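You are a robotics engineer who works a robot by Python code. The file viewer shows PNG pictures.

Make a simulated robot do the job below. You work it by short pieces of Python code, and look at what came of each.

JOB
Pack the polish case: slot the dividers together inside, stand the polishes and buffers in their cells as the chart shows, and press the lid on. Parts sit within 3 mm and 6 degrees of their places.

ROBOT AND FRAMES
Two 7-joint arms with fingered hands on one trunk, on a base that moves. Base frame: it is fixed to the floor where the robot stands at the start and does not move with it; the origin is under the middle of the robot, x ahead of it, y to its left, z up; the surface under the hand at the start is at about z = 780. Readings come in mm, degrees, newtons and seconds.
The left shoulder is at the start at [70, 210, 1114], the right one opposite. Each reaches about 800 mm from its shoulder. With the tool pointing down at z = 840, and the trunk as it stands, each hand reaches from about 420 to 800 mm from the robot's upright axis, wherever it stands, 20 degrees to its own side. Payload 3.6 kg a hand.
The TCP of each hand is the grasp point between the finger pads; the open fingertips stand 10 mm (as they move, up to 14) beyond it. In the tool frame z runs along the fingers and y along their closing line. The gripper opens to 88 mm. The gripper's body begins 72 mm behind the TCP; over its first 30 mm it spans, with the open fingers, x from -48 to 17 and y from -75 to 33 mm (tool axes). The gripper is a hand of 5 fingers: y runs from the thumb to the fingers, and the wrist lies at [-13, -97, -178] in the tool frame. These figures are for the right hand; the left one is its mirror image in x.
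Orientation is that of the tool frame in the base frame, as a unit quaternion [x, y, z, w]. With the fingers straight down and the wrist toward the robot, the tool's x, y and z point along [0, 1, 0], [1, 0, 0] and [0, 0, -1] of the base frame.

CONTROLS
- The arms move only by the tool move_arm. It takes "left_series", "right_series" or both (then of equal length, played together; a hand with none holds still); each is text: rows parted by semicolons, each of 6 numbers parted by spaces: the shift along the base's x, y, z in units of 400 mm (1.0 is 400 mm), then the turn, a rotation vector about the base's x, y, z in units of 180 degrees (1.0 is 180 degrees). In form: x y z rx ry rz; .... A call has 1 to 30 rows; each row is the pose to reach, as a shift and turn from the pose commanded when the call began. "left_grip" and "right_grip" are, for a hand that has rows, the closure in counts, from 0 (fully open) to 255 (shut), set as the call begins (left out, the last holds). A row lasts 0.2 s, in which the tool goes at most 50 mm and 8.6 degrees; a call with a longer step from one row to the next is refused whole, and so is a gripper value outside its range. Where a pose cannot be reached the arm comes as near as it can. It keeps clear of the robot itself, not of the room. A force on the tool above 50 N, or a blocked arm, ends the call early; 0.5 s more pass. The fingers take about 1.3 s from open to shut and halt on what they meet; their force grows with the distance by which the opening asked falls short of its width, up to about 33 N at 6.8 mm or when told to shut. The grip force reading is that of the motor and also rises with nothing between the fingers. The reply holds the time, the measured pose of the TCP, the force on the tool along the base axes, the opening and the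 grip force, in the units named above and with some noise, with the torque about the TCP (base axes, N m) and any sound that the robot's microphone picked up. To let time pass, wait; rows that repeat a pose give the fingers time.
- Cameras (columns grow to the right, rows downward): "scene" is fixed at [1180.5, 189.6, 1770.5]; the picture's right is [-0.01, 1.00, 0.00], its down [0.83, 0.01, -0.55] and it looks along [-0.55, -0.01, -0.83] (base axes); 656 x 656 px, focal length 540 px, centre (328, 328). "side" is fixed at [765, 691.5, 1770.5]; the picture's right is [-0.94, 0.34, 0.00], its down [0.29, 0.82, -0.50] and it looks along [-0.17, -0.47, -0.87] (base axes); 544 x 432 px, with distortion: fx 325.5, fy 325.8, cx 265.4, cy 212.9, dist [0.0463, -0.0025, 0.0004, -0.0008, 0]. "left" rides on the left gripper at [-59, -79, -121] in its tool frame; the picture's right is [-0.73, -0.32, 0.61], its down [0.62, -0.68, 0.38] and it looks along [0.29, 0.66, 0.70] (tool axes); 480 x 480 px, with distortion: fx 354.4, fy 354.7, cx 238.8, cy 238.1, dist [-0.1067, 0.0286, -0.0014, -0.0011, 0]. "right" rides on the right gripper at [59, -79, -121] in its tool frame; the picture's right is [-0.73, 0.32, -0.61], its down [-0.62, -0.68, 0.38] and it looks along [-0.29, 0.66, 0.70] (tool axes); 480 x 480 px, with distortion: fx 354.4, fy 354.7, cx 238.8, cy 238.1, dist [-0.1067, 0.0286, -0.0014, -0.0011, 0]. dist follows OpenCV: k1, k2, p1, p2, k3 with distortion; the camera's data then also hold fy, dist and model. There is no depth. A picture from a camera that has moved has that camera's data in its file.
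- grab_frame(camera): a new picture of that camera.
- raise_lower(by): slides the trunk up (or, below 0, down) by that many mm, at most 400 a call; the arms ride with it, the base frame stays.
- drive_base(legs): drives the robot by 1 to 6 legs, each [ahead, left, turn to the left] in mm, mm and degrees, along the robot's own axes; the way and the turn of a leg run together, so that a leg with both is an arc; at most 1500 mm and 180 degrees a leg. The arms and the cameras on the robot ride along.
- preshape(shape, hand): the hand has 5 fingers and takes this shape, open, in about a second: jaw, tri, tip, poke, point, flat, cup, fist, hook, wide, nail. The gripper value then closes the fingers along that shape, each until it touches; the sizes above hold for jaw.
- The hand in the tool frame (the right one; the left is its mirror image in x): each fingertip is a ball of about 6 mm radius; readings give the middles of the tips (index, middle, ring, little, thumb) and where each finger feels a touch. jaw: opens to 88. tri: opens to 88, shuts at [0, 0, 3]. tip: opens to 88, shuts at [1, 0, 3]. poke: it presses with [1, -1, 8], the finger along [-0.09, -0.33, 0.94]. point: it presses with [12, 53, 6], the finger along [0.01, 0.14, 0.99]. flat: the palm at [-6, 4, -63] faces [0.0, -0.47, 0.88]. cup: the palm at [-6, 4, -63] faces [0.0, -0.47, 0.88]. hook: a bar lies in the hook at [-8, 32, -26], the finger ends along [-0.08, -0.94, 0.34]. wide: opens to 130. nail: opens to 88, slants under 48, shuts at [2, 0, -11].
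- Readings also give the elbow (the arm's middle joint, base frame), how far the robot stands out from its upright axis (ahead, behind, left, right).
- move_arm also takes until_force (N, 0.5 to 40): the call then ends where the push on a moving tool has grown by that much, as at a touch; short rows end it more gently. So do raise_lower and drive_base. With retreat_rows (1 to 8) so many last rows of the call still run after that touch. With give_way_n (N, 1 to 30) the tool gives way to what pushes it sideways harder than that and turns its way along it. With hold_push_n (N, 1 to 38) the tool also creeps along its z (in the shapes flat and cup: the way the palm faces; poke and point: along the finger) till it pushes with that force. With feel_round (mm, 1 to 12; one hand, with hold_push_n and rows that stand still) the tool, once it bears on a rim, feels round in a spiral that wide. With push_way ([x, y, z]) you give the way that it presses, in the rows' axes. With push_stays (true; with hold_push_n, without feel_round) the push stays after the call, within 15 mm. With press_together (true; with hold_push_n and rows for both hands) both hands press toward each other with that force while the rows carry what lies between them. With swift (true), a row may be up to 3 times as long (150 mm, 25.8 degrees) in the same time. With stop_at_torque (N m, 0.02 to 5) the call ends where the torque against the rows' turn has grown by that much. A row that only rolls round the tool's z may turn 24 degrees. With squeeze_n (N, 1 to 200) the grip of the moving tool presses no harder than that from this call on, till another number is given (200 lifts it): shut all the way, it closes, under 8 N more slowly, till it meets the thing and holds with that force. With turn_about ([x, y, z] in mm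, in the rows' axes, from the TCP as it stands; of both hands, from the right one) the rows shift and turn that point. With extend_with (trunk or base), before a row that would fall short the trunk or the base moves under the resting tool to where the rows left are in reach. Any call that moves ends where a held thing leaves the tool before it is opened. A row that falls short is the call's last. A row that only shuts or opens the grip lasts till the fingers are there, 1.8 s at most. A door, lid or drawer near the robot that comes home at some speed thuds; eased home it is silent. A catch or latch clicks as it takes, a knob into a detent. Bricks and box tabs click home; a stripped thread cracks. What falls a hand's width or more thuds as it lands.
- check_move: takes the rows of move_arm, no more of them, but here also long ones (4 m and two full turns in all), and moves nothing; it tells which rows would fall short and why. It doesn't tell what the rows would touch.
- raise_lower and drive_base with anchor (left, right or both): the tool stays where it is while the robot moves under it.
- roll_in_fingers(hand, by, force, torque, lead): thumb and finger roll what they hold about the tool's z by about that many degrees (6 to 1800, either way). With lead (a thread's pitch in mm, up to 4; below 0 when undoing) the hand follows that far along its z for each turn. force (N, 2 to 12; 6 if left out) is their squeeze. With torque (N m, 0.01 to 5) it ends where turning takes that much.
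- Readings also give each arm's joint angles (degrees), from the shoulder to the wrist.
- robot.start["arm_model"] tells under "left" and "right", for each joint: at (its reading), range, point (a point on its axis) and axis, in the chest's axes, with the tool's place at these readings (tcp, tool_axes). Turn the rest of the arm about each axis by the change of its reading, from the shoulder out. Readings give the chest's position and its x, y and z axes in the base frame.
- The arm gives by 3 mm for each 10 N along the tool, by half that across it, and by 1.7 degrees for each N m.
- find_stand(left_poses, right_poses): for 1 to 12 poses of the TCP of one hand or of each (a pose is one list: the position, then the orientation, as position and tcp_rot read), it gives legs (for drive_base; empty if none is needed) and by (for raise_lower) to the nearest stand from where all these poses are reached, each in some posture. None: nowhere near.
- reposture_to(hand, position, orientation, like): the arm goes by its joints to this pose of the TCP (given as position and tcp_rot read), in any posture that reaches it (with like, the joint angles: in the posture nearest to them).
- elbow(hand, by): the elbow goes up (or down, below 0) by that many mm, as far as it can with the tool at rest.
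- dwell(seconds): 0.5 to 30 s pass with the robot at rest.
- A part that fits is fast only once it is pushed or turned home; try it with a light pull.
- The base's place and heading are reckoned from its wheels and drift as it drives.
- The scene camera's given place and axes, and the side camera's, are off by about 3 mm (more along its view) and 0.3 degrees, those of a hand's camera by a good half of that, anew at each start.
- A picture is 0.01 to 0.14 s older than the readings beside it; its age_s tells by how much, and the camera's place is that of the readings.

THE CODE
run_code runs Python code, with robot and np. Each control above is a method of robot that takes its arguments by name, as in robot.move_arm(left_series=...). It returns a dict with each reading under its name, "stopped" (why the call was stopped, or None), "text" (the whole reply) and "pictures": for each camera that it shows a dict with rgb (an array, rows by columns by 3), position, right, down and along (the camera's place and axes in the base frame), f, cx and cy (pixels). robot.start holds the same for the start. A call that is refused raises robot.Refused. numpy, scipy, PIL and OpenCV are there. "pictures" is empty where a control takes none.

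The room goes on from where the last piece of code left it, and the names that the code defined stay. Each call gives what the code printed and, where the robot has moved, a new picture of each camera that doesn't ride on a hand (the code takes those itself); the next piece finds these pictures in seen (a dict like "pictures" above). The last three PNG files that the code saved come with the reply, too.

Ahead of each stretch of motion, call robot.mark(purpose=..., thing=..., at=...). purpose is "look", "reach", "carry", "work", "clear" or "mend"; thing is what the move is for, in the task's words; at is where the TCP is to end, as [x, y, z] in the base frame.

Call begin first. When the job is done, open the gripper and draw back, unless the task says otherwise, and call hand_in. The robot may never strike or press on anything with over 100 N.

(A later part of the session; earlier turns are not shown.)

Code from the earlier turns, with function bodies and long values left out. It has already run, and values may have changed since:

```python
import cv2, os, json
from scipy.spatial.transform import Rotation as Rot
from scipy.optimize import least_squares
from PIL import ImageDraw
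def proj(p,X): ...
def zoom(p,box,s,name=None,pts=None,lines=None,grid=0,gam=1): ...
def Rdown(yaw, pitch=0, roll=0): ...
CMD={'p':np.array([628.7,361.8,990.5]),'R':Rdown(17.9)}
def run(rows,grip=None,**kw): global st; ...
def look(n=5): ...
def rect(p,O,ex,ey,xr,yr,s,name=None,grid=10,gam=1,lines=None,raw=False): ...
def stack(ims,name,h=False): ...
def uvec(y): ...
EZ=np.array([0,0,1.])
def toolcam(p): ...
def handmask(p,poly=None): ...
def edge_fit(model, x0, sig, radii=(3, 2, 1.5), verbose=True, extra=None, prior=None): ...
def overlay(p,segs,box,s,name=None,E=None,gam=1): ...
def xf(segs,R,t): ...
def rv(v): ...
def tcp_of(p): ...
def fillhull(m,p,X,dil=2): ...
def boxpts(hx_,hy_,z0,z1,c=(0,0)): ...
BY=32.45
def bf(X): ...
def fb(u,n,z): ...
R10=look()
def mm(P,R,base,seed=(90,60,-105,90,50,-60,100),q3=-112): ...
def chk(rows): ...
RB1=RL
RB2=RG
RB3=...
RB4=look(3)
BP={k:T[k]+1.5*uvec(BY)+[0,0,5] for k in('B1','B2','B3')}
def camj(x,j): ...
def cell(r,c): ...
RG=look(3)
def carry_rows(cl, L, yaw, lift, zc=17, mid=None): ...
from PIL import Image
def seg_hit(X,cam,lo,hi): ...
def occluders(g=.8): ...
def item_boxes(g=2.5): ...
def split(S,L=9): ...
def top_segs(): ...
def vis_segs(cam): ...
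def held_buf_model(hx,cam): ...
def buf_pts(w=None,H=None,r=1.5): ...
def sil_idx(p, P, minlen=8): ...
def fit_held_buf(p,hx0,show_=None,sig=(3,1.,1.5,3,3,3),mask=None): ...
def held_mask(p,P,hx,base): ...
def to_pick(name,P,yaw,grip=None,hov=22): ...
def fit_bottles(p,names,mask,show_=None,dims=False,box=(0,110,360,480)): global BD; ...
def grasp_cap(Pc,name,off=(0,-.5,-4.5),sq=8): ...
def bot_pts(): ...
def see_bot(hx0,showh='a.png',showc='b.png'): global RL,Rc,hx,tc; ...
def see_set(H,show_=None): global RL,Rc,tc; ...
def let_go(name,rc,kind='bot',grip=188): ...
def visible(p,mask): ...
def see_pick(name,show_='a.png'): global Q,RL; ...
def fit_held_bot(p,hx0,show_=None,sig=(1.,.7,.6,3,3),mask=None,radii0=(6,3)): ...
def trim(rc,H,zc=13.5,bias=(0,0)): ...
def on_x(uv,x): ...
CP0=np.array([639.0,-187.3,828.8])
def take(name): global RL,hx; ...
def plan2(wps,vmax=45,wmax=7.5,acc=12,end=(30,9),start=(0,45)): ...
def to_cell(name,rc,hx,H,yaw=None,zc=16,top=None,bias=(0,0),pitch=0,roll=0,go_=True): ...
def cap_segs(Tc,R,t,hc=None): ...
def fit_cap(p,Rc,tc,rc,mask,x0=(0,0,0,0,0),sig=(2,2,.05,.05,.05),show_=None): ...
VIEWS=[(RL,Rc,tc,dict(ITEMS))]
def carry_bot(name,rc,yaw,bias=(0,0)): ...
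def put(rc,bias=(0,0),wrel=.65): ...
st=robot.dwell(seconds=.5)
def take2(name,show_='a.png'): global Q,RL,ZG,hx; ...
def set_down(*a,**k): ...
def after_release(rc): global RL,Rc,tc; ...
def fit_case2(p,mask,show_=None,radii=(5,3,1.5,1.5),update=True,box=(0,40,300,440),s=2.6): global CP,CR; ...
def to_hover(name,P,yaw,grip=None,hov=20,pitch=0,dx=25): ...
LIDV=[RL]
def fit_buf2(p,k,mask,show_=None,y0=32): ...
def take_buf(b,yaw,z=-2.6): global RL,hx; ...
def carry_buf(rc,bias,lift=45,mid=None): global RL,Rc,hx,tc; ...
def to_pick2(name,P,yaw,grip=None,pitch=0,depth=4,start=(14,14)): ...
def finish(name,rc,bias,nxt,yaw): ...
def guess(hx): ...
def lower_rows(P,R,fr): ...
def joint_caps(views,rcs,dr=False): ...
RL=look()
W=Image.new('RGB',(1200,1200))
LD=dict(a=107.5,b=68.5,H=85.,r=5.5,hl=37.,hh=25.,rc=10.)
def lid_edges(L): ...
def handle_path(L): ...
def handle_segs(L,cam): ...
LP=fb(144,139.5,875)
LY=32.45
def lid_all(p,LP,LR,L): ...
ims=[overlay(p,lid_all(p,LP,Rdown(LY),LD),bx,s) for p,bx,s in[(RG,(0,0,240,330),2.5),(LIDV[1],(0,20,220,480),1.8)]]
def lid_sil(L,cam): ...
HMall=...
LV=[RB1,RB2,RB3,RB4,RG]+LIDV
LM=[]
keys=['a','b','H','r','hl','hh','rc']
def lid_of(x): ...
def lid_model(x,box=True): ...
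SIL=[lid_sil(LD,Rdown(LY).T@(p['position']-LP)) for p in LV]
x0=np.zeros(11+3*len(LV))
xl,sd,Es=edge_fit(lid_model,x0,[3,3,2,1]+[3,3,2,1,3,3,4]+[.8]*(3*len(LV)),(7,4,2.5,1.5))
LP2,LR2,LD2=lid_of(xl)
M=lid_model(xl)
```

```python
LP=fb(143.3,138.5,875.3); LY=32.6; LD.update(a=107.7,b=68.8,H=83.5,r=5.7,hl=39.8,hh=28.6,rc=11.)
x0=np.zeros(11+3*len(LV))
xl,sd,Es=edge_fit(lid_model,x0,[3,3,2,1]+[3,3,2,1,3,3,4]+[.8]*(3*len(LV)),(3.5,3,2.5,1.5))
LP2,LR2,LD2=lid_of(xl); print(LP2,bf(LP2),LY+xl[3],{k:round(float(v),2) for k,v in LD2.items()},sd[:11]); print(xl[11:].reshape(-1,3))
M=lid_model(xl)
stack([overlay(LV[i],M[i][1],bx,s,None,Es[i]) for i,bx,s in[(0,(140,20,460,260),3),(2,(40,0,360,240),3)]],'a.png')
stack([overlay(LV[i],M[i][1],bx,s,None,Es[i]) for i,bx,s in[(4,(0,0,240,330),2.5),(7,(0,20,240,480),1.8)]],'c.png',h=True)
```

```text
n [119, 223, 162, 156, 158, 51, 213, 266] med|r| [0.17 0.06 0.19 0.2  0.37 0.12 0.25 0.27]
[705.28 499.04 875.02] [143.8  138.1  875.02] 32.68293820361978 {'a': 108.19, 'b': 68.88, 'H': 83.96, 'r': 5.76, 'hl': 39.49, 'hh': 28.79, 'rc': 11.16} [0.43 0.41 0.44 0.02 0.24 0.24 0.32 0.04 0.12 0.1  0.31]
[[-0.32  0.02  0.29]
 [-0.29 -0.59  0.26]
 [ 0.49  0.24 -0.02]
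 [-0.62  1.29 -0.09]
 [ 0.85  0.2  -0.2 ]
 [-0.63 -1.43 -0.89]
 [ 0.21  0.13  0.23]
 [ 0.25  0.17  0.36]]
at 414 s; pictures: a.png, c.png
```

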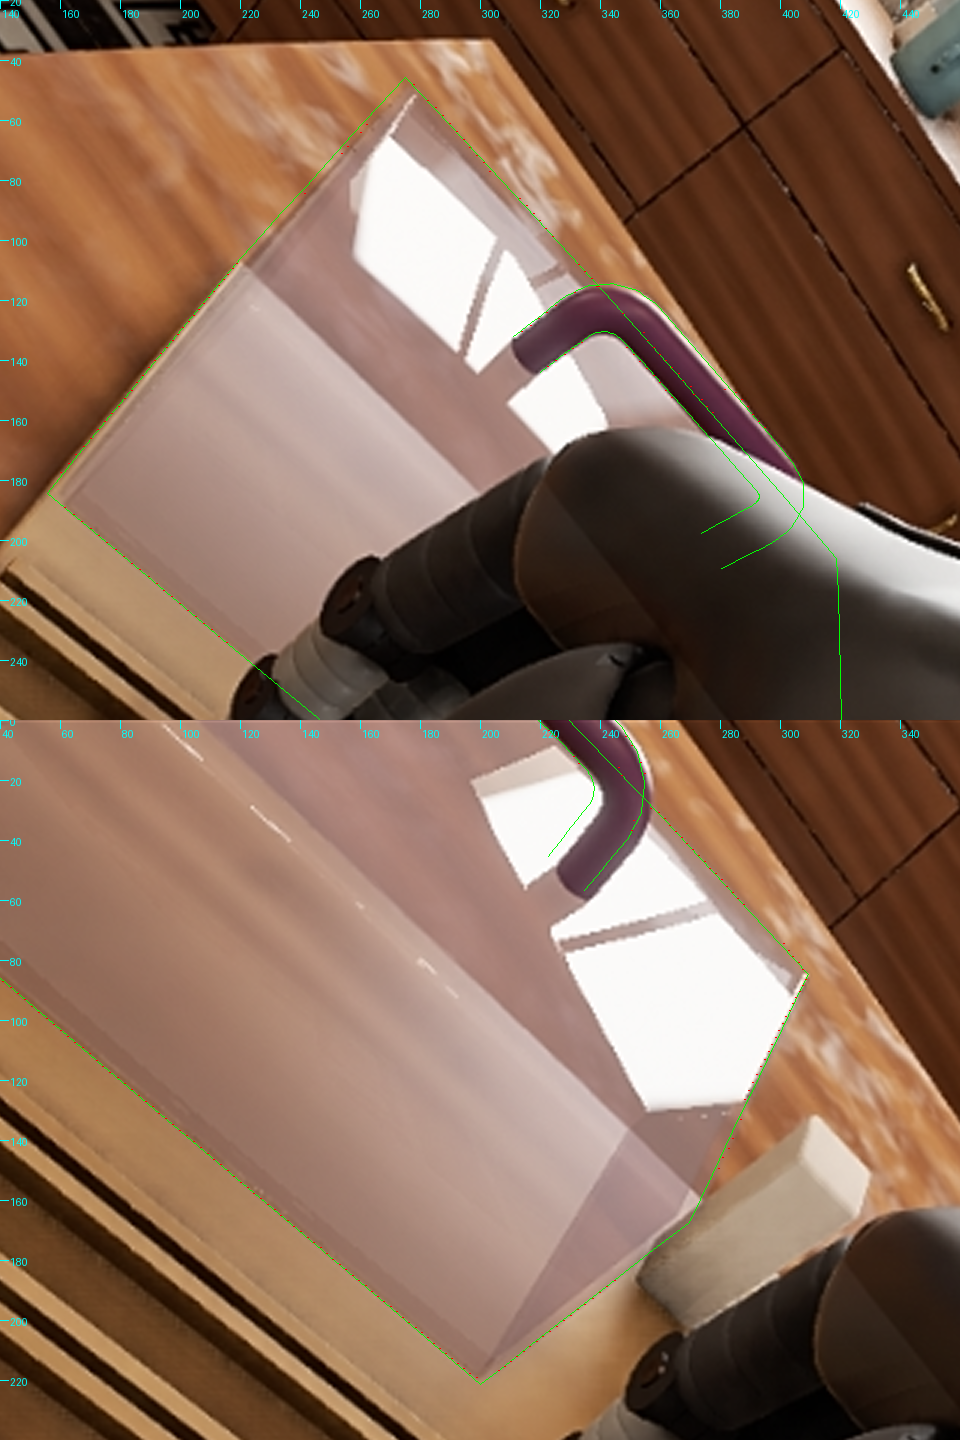

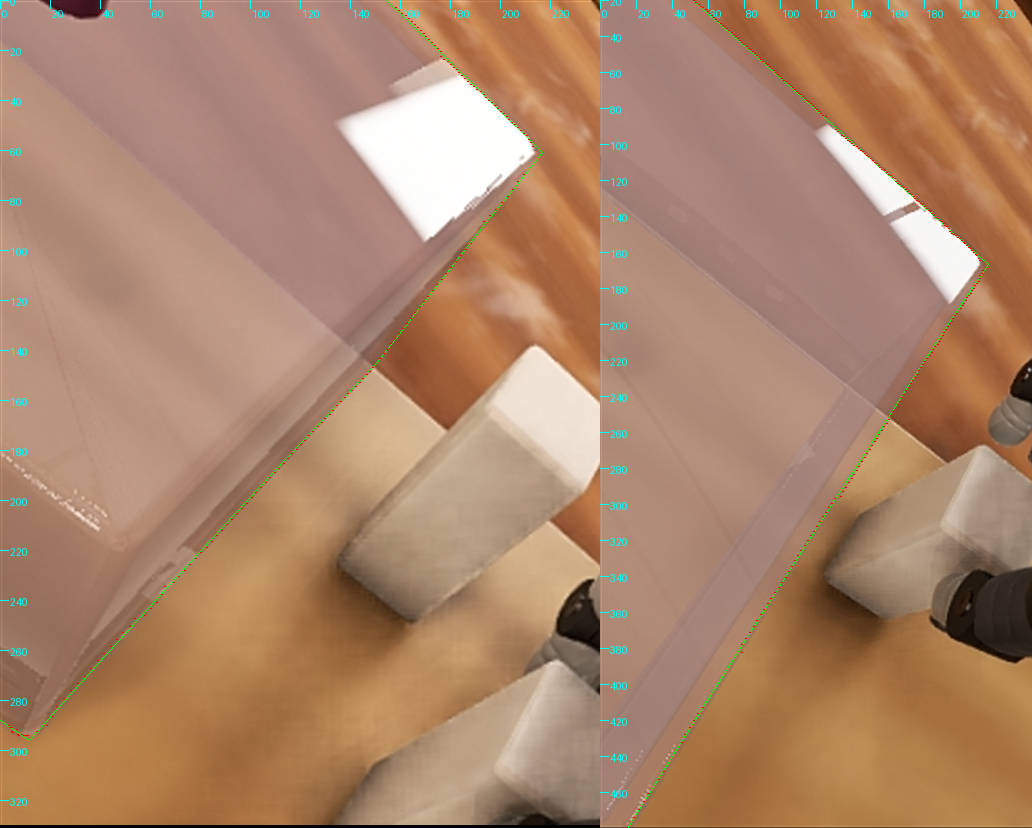

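```python
def cview(i): 
    p,Rc_,tc_,_=VIEWS[i]; Tc=toolcam(p); q=dict(Tc); q['position']=Rc_.T@(Tc['position']-tc_)
    for k in('right','down','along'): q[k]=Rc_.T@np.array(Tc[k])
    return q
for i in range(len(VIEWS)): print(i,np.round(cview(i)['position']),end='; ')
def ring(a,b,z): c=[(a,b,z),(-a,b,z),(-a,-b,z),(a,-b,z),(a,b,z)]; return [(np.array(c[i],float),np.array(c[i+1],float)) for i in range(4)]
CVs=[cview(i) for i in range(len(VIEWS))]
zoom(CVs[3],(0,120,260,480),3.2,'a.png',grid=20,gam=.7)
zoom(CVs[5],(0,200,260,480),3.6,'b.png',grid=20,gam=.7)
zoom(CVs[-3],(0,260,200,480),4.5,'c.png',grid=20,gam=.7)
```

```text
0 [  97. -122. -157.]; 1 [  94. -124. -157.]; 2 [  93. -124. -157.]; 3 [ 137. -124. -152.]; 4 [ 137. -124. -151.]; 5 [  95. -103. -203.]; 6 [ 100. -101. -155.]; 7 [ 101. -101. -154.]; 8 [  20.  -35. -205.]; 9 [  25.  -34. -155.]; 10 [  24.  -34. -153.]; 11 [  56.  -99. -204.]; 12 [  57. -101. -155.]; 13 [  56. -101. -155.]; 14 [  14. -102. -202.]; 15 [  16. -100. -155.]; 16 [  15. -100. -155.]; 17 [  18.  -81. -207.]; 18 [  21.  -82. -156.]; 19 [  21.  -83. -155.]; 20 [  56.  -62. -204.]; 21 [  58.  -60. -157.]; 22 [  58.  -60. -156.]; 23 [ -56.  -60. -204.]; 24 [ -57.  -66. -152.]; 25 [ -57.  -66. -152.]; 26 [  23.  -60. -205.]; 27 [  19.  -63. -158.]; 28 [  19.  -62. -158.]; 29 [  60.    6. -204.]; 30 [  58.    5. -156.]; 31 [  58.    4. -155.]; 32 [ 136.  -44. -205.]; 33 [ 137.  -45. -158.]; 34 [ 136.  -44. -157.];
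at 414 s; pictures: a.png, b.png, c.png
```

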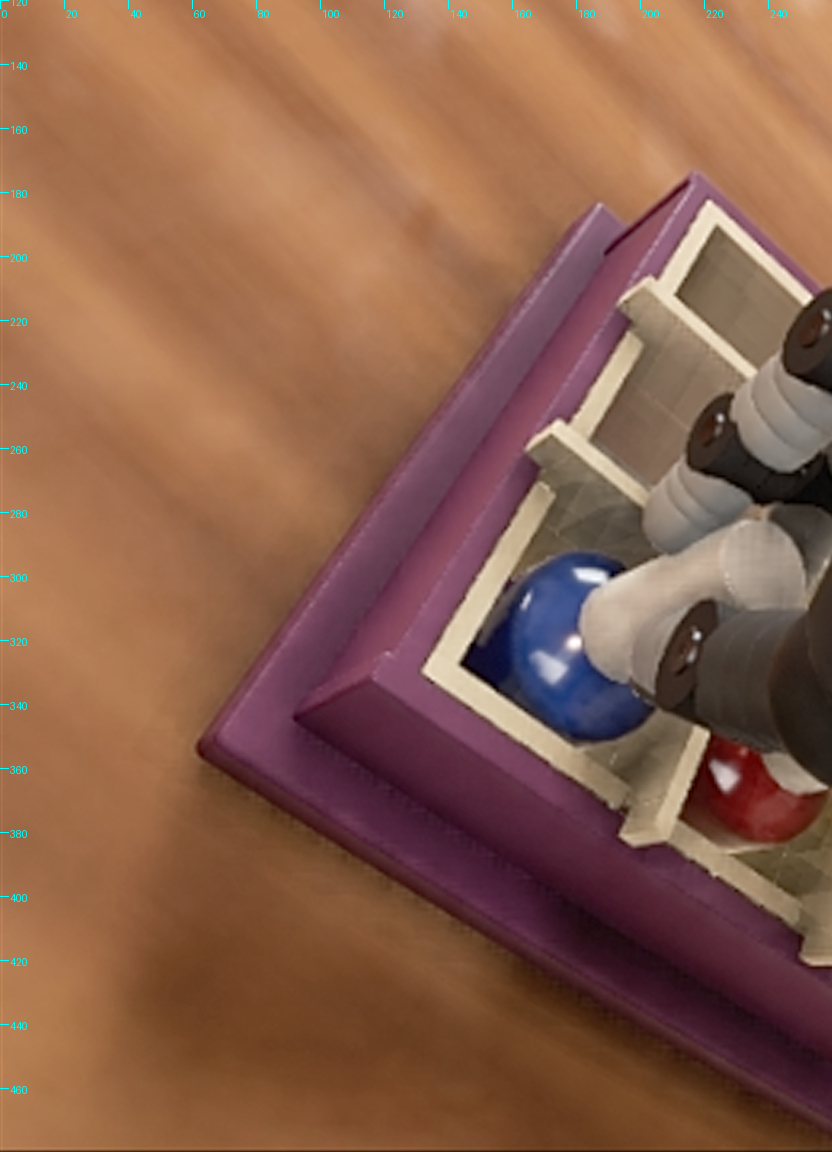

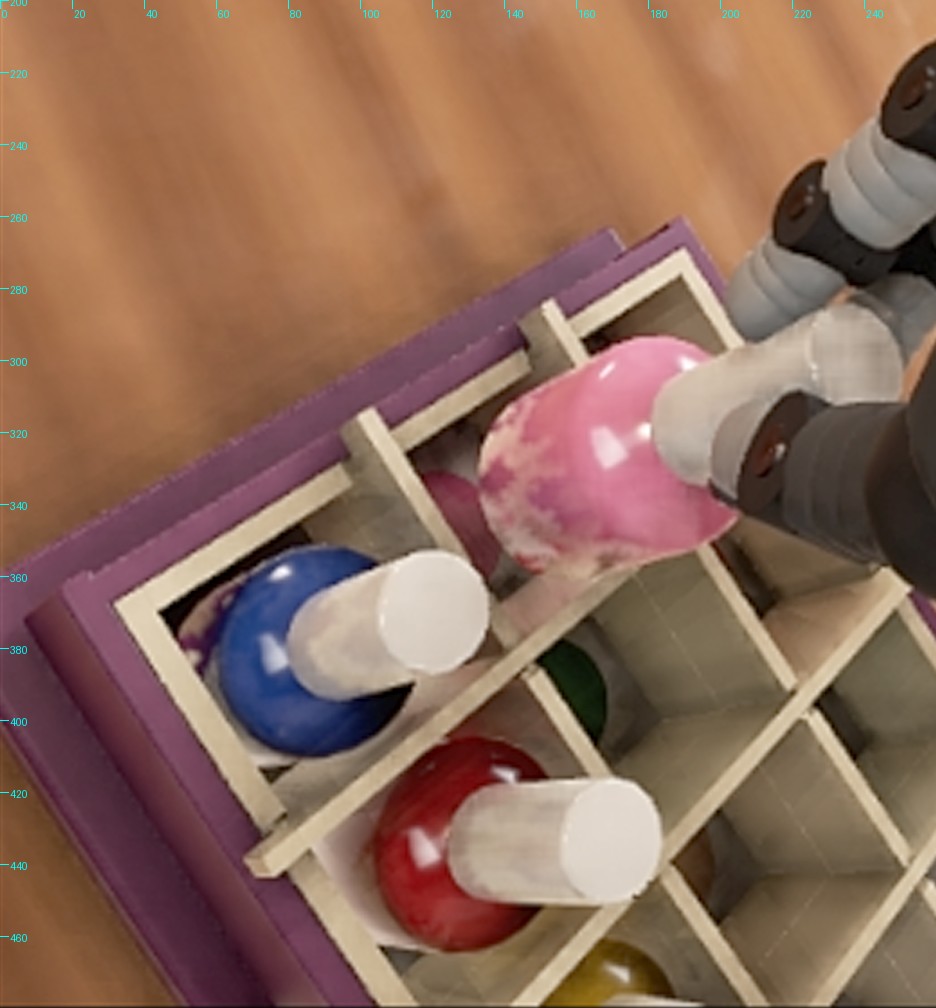

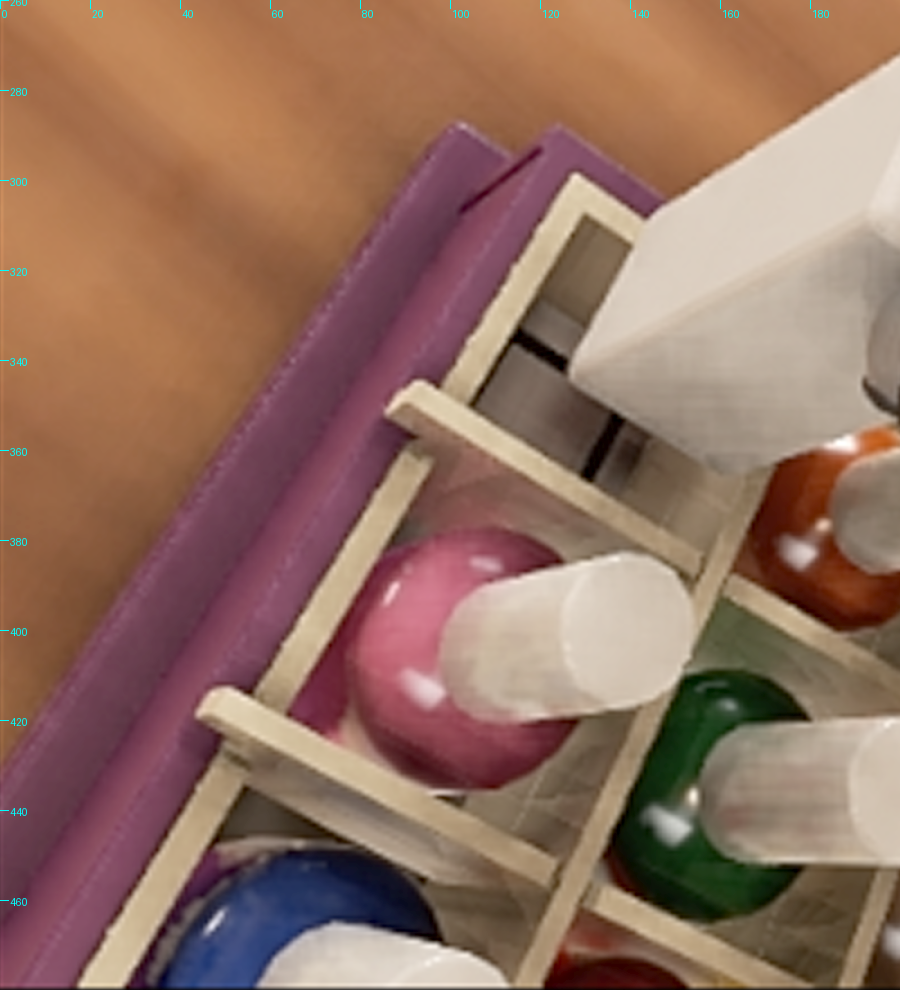

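```python
obs=[(3,'r',-1,(117.2,331.9)),(3,'w',-1,(92.5,343.8)),(3,'f',-1,(63.4,352.8)),(3,'r',1,(217.2,173.8)),(3,'w',1,(189.4,199.1)),(3,'f',1,(187.5,183.4)),
 (5,'r',-1,(17.2,363.9)),(5,'w',-1,(6.9,372.2)),(5,'r',1,(189.4,260.3)),(5,'f',1,(169.4,263.3)),(32,'r',1,(124,287.8)),(32,'w',1,(102.4,306.9)),(32,'f',1,(101.6,286.9))]
def f(x):
    D={'r':(x[0],x[1],0),'w':(x[2],x[3],x[4]),'f':(x[5],x[6],x[4])}
    return np.concatenate([proj(CVs[i],np.array(D[k])*[1,s,1])-uv for i,k,s,uv in obs])
s=least_squares(f,[102,64,102,64,30,112,74]); print(s.x,np.round(s.fun,1))
x=s.x; S=ring(x[0],x[1],0)+ring(x[2],x[3],x[4])+ring(x[5],x[6],x[4])
overlay(CVs[3],S,(0,120,260,480),3.2,'a.png',gam=.7)
print(CP0[2]-x[4], CP0[2]-x[4]+LD2['H'])
zoom(LIDV[2],(0,330,120,480),7,'b.png',grid=20,gam=1.)
zoom(RB4,(190,130,310,200),8,'c.png',grid=20)
```

```text
[102.55  63.91 102.21  62.79  36.68 110.83  73.97] [-0.2 -0.6 -1.2  0.1  0.8  0.4  0.9 -0.6 -0.8  0.4 -1.4 -0.1  0.1 -0.3  2.   0.   0.5  0.1 -0.2 -0.2  0.4  0.1  1.4 -1.5  0.4 -0.6]
792.1209270809478 876.0779995736814
at 414 s; pictures: a.png, b.png, c.png
```

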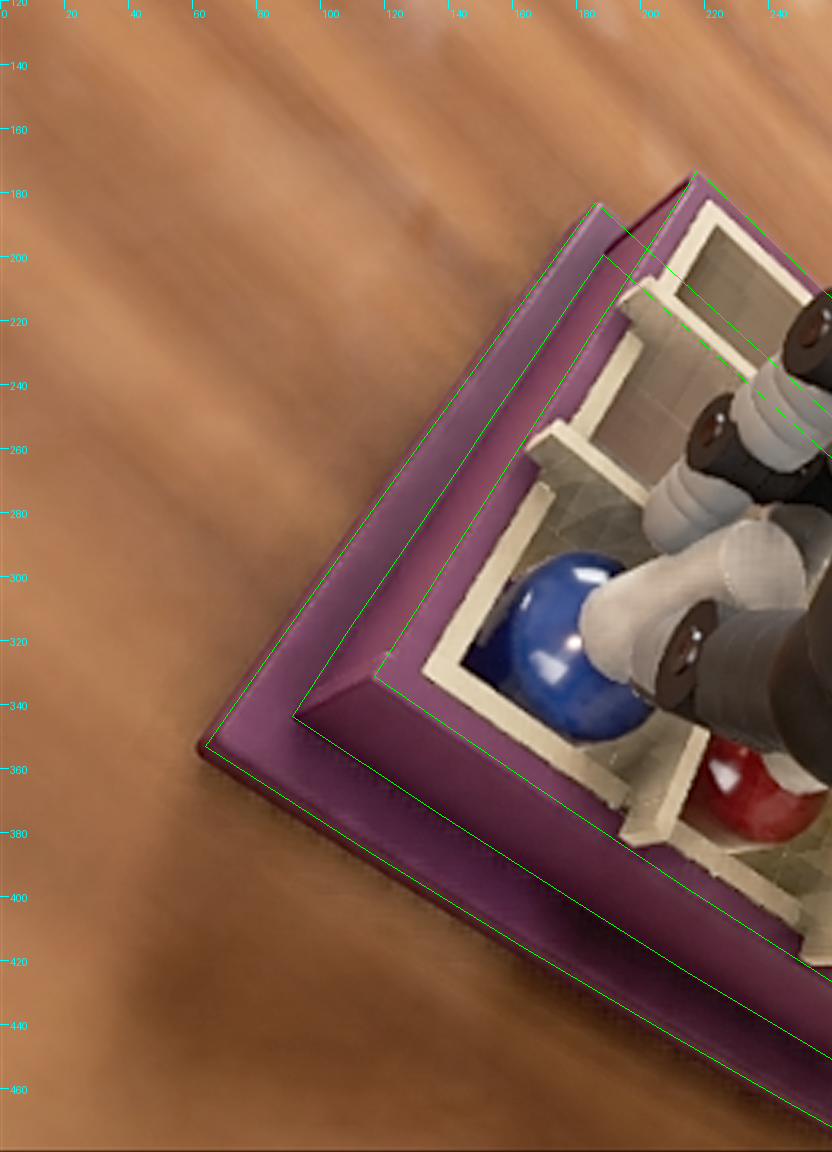

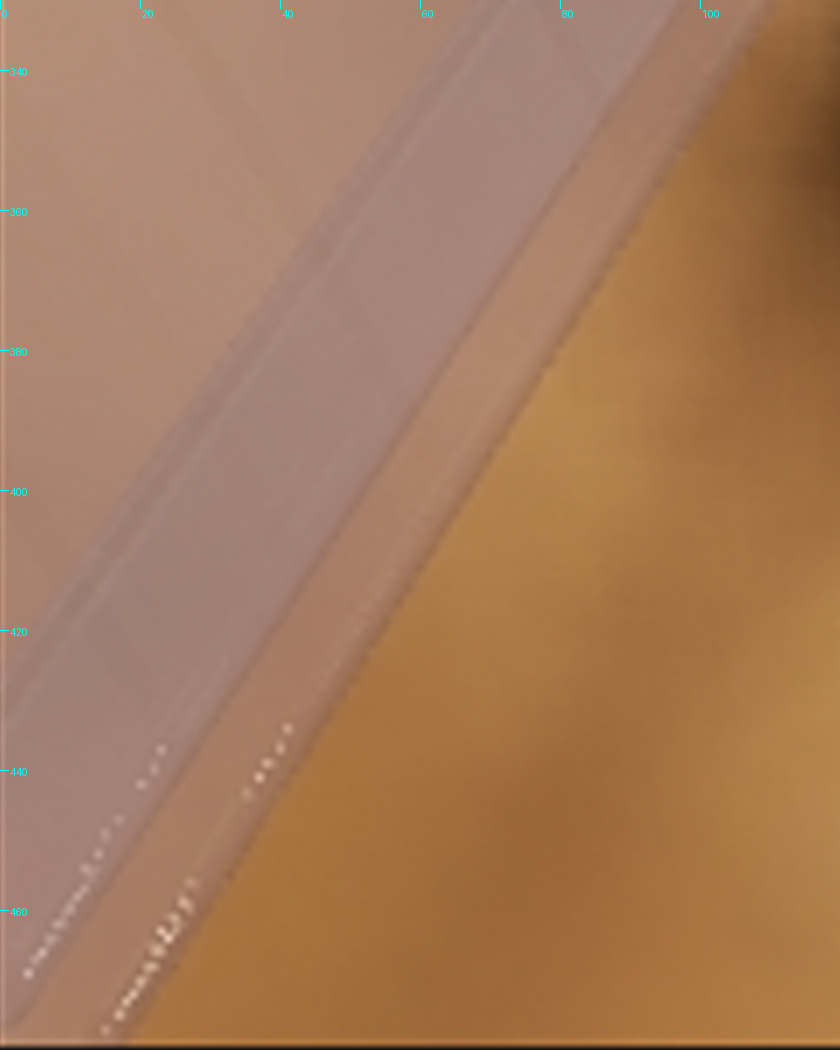

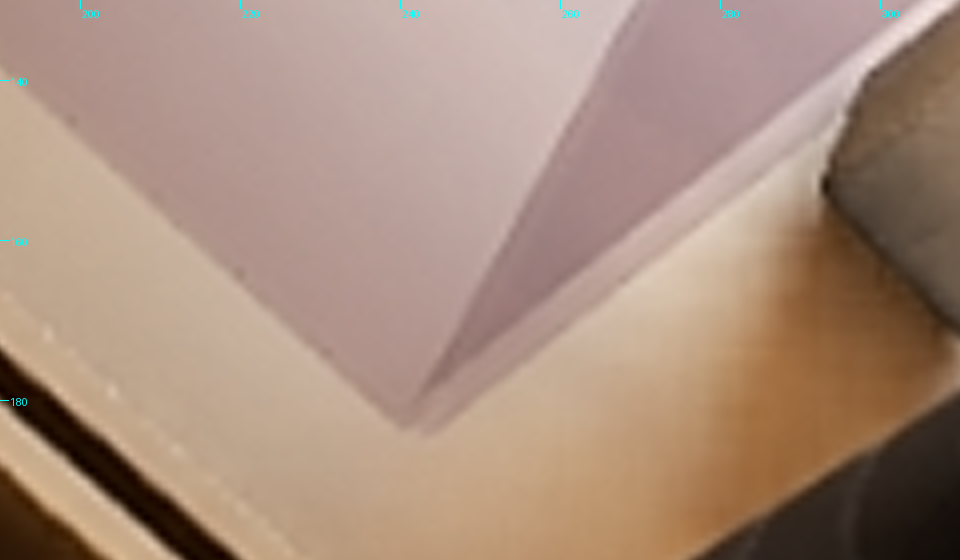

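```python
LD=dict(LD2); LP=LP2.copy(); LY=LY+xl[3]; LR=Rdown(LY)
ims=[]
for j,(xr,yr) in ((7,((-120,-90),(-50,10))),(6,((-120,-90),(-50,10))),(3,((-120,-90),(-80,-20))),(1,((90,120),(-80,-20)))):
    O=LP+xl[11+3*j:14+3*j]-EZ*LD['H']
    ims.append(rect(LV[j],O,LR[:,0],LR[:,1],xr,yr,9,grid=5))
stack(ims,'a.png',h=True)
BASE=(111.3,188,17.85,st['chest position'][2]); print(BASE)
bar=LP+EZ*LD['hh']
for pit in (0,8,14):
    print(pit,[tuple(int(v) for v in mm(np.array(P,float),Rdown(y,pit),BASE)) for P,y in((bar+EZ*3,LY),(bar+EZ*30,LY),(bar+EZ*60,LY),((730,200,985),27),((700,0,1000),22),((640,-187,1000),21),((640,-187,950),21),((640,-187,908),21))])
```

```text
(111.3, 188, 17.85, 1121.3)
0 [(11, 2), (11, 2), (11, 2), (25, 6), (19, 6), (4, 6), (15, 6), (26, 6)]
8 [(16, 2), (17, 2), (17, 2), (28, 6), (25, 6), (10, 6), (23, 6), (32, 4)]
14 [(19, 2), (19, 2), (20, 2), (30, 6), (22, 4), (15, 6), (28, 2), (30, 2)]
at 414 s; pictures: a.png
```

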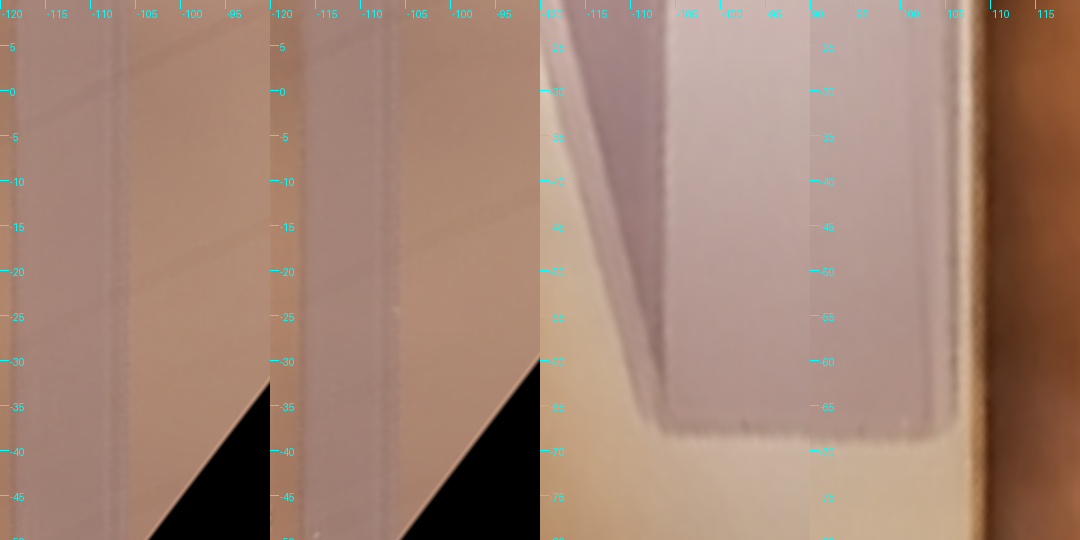

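```python
LP=LP-uvec(LY)*1.0; LD.update(a=107.2,hl=40.)
PIT=8
bar=LP+EZ*LD['hh']; R_=Rdown(LY,PIT); G=bar-R_@np.array([0,-.5,2.6])
p0=CMD['p'].copy()
w=[(p0+EZ*40,CMD['R'],16),(np.array([705,200,950.]),Rdown(27,5),200),(G+EZ*44,R_,22),(G,R_)]
rows=plan2(w,end=(24,9),start=(10,6)); print(len(rows),G)
if chk(rows):
    robot.mark(purpose="reach",thing="lid",at=list(G)); run(rows)
    RL=look(); LIDV.append(RL)
    overlay(RL,lid_all(RL,LP,LR,LD),(0,0,480,480),2.2,'a.png')
    print(st['right_fingertips'])
```

```text
23 [705.93 498.28 906.45]
t 419.4 stop None | pos [706.3, 498.1, 907.4] cmd [705.93 498.28 906.45] ypr [32.64  7.97 -0.48] cmd [32.68  8.    0.  ] 
   F [0.1, 0.1, 0.1] M [0.0, -0.03, 0.0] w 27.5 gf 0.1 q [81.8, -3.2, -85.5, 55.5, 45.5, -58.9, 53.9]
    {"right joints allow a turn about the tool's z of": [40.0, -50.0]}
[[6.9, 20.6, 3.6], [-7.3, 20.4, 3.1], [-21.2, -5.4, -46.5], [-30.0, -6.4, -51.1], [0.0, -20.2, 3.2]]
at 419 s; pictures: scene, side, a.png
```

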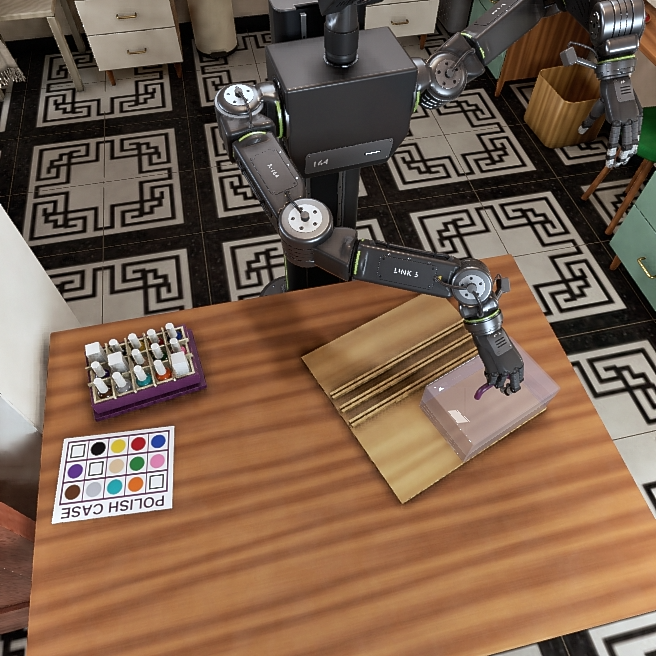

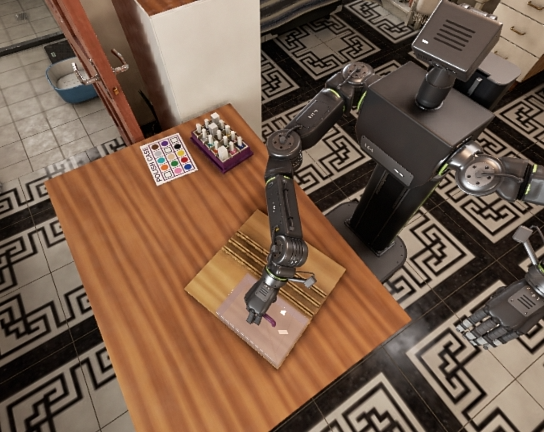

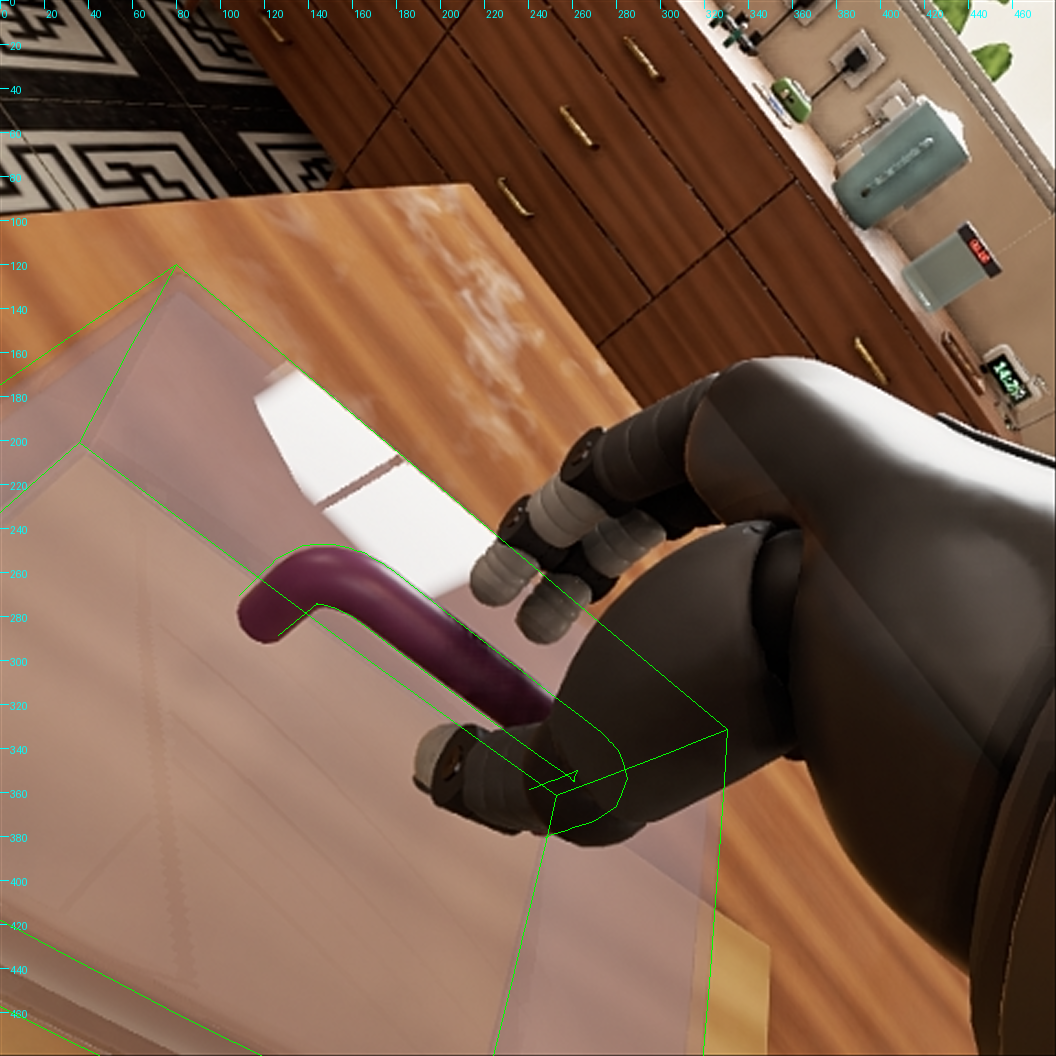

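```python
def enh(p,g=3.,s=12):
    q=dict(p); f=p['rgb'].astype(np.float32); b=cv2.GaussianBlur(f,(0,0),s); q['rgb']=np.clip(b+(cv2.GaussianBlur(f,(0,0),.5)-b)*g,0,255).astype(np.uint8); return q
RL=look(12); LIDV[-1]=RL; E_=enh(RL,4)
zoom(E_,(0,100,160,260),6.5,'a.png',grid=20)
zoom(E_,(0,380,160,480),6.5,'b.png',grid=20)
zoom(E_,(200,340,360,480),6.5,'c.png',grid=20)
```

```text
at 419 s; pictures: a.png, b.png, c.png
```

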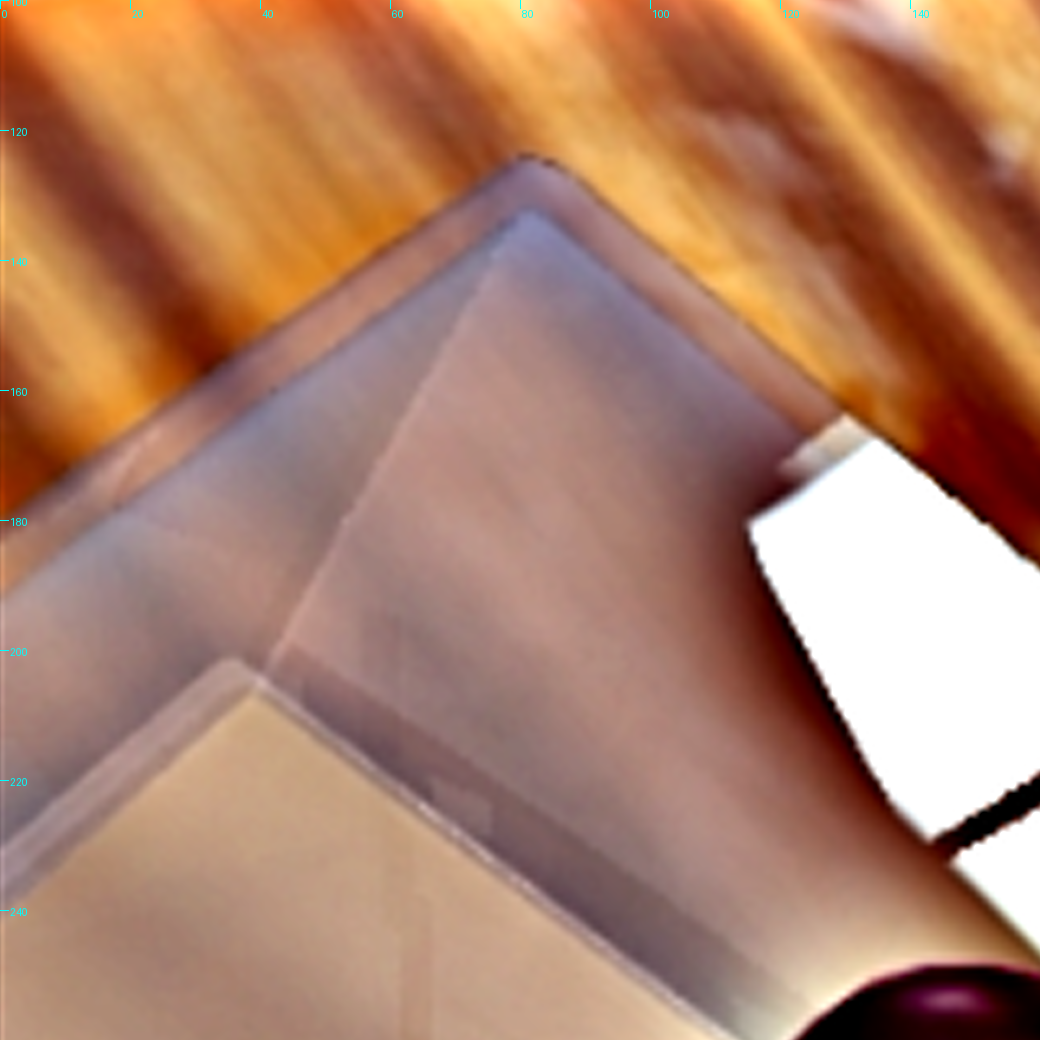

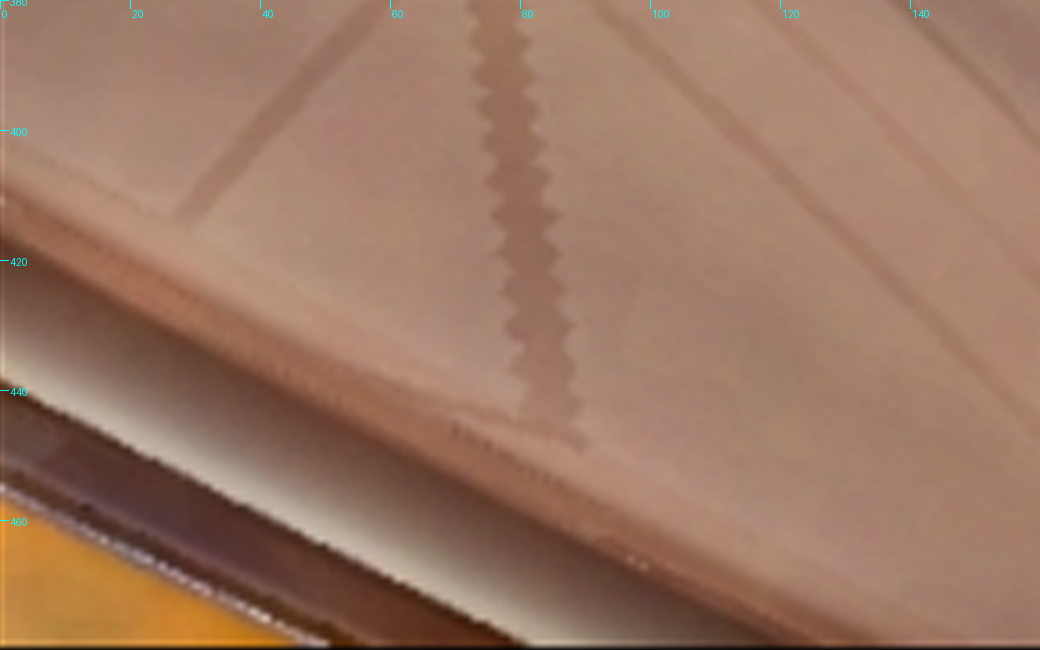

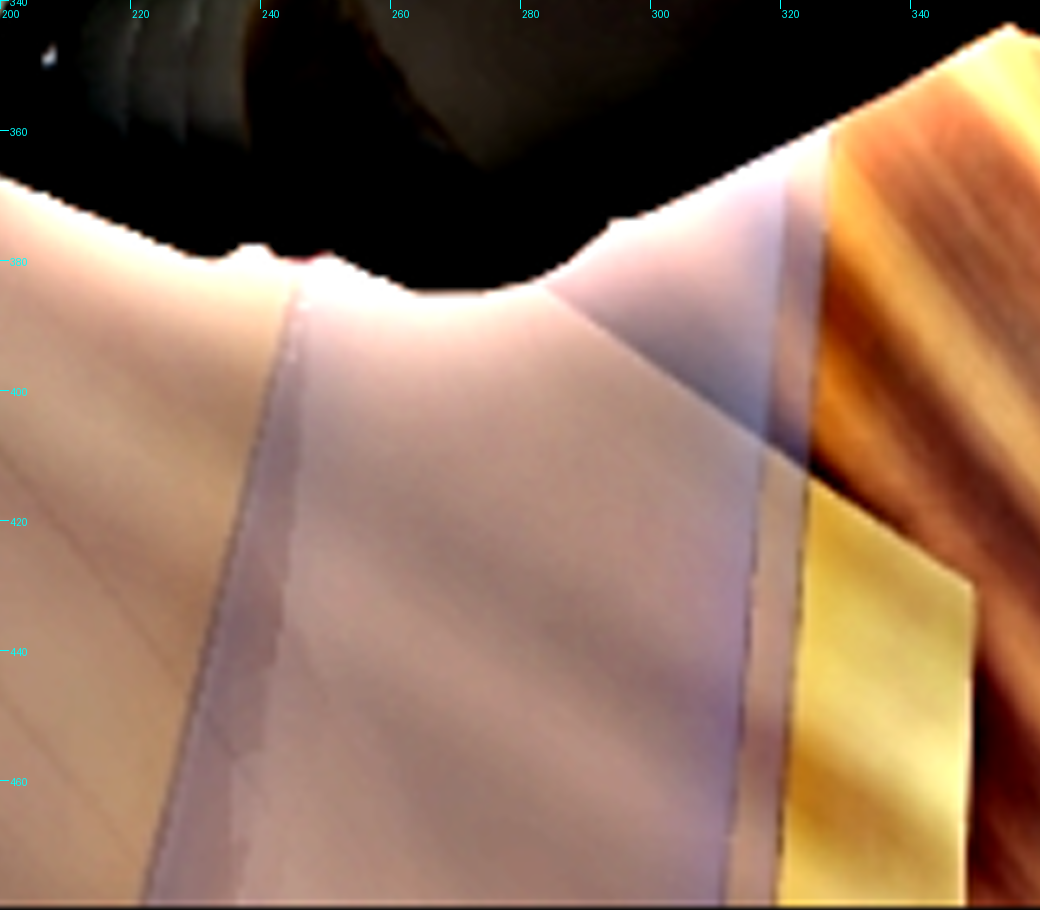

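```python
def lid_top_view(L,cam,near=True,bottom=True):
    a,b,H,ai,bi,t=L['a'],L['b'],L['H'],L['a']-L['t'],L['b']-L['t'],L['tt']; S=[]; m=6
    for (A,B,z) in [(a-.2,b-.2,.2),(ai,bi,t)]+([(ai,bi,H)] if bottom else []):
        S+=[((A,-B+m,z),(A,B-m,z)),((-A,-B+m,z),(-A,B-m,z)),((-A+m,B,z),(A-m,B,z))]
    if near: S.append(((-a+m,-b,H),(a-m,-b,H)))
    return split(S,40)+handle_segs(L,cam)
LD.update(t=2.7,tt=2.7)
keys=['a','b','H','r','hl','hh','rc','t','tt']
LV=[RB1,RB2,RB3,RB4,RG]+LIDV; LM=LM[:8]+[HMall]
def lid_of(x):
    L=dict(LD); L.update({k:LD[k]+v for k,v in zip(keys,x[4:13])}); return LP+x[:3],Rdown(LY+x[3]),L
def lid_model(x):
    P_,R_,L=lid_of(x); M=[]
    for i,(p,mk) in enumerate(zip(LV,LM)):
        Pi=P_+x[13+3*i:16+3*i]; cam=R_.T@(p['position']-Pi); Eg=lid_edges(L)
        if i==8: M.append((p,xf(lid_top_view(L,cam),R_@rv(x[-3:]),Pi),mk))
        else: M.append((p,xf([Eg[j] for j in SIL[i]]+handle_segs(L,cam),R_,Pi),mk))
    return M
x0=np.zeros(13+3*len(LV)+3); x0[4]=-.5
xl,sd,Es=edge_fit(lid_model,x0,[3,3,2,1]+[3,3,2,1,3,3,4,1,1]+[.9]*(3*len(LV))+[.15]*3,(4,3,2.5,1.5))
LP2,LR2,LD2=lid_of(xl); print(LP2,bf(LP2),LY+xl[3],{k:round(float(v),2) for k,v in LD2.items()},sd[:13]); print(xl[13:].reshape(-1,3))
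M=lid_model(xl); overlay(enh(RL,2),M[8][1],(0,100,360,480),3,'a.png',Es[8])
stack([overlay(LV[i],M[i][1],bx,s,None,Es[i]) for i,bx,s in[(1,(160,0,480,200),3),(2,(40,0,360,240),3)]],'b.png')
t,R=tcp_of(RL); Pl=LP2+xl[37:40]; Rl=LR2@rv(xl[-3:])
print('bar in tool',R.T@(Pl+Rl@[0,0,-LD2['hh']]-t),'rot',np.degrees(Rot.from_matrix(R.T@Rl).as_rotvec()))
```

```text
n [109, 202, 178, 155, 144, 66, 210, 232, 324] med|r| [0.27 0.1  0.11 0.12 0.24 0.16 0.24 0.2  0.31]
[706.39 498.23 874.51] [142.52 138.6  874.51] 32.83810713432585 {'a': 106.88, 'b': 69.35, 'H': 83.72, 'r': 5.84, 'hl': 39.95, 'hh': 28.91, 'rc': 11.68, 't': 2.9, 'tt': 3.54} [0.44 0.4  0.44 0.02 0.25 0.17 0.22 0.03 0.12 0.09 0.23 0.09 0.15]
[[-0.31  0.69  0.36]
 [-0.69  0.31  0.53]
 [ 0.9   0.24 -0.15]
 [-0.77  1.24  0.26]
 [ 0.84  0.05 -0.3 ]
 [-1.3  -1.99 -0.49]
 [-0.01 -0.12 -0.1 ]
 [ 0.27 -0.33  0.15]
 [ 1.12 -0.08 -0.36]
 [-0.44  0.01 -0.19]]
bar in tool [-0.82 -0.43  4.31] rot [ 7.4   0.28 -0.42]
at 419 s; pictures: a.png, b.png
```

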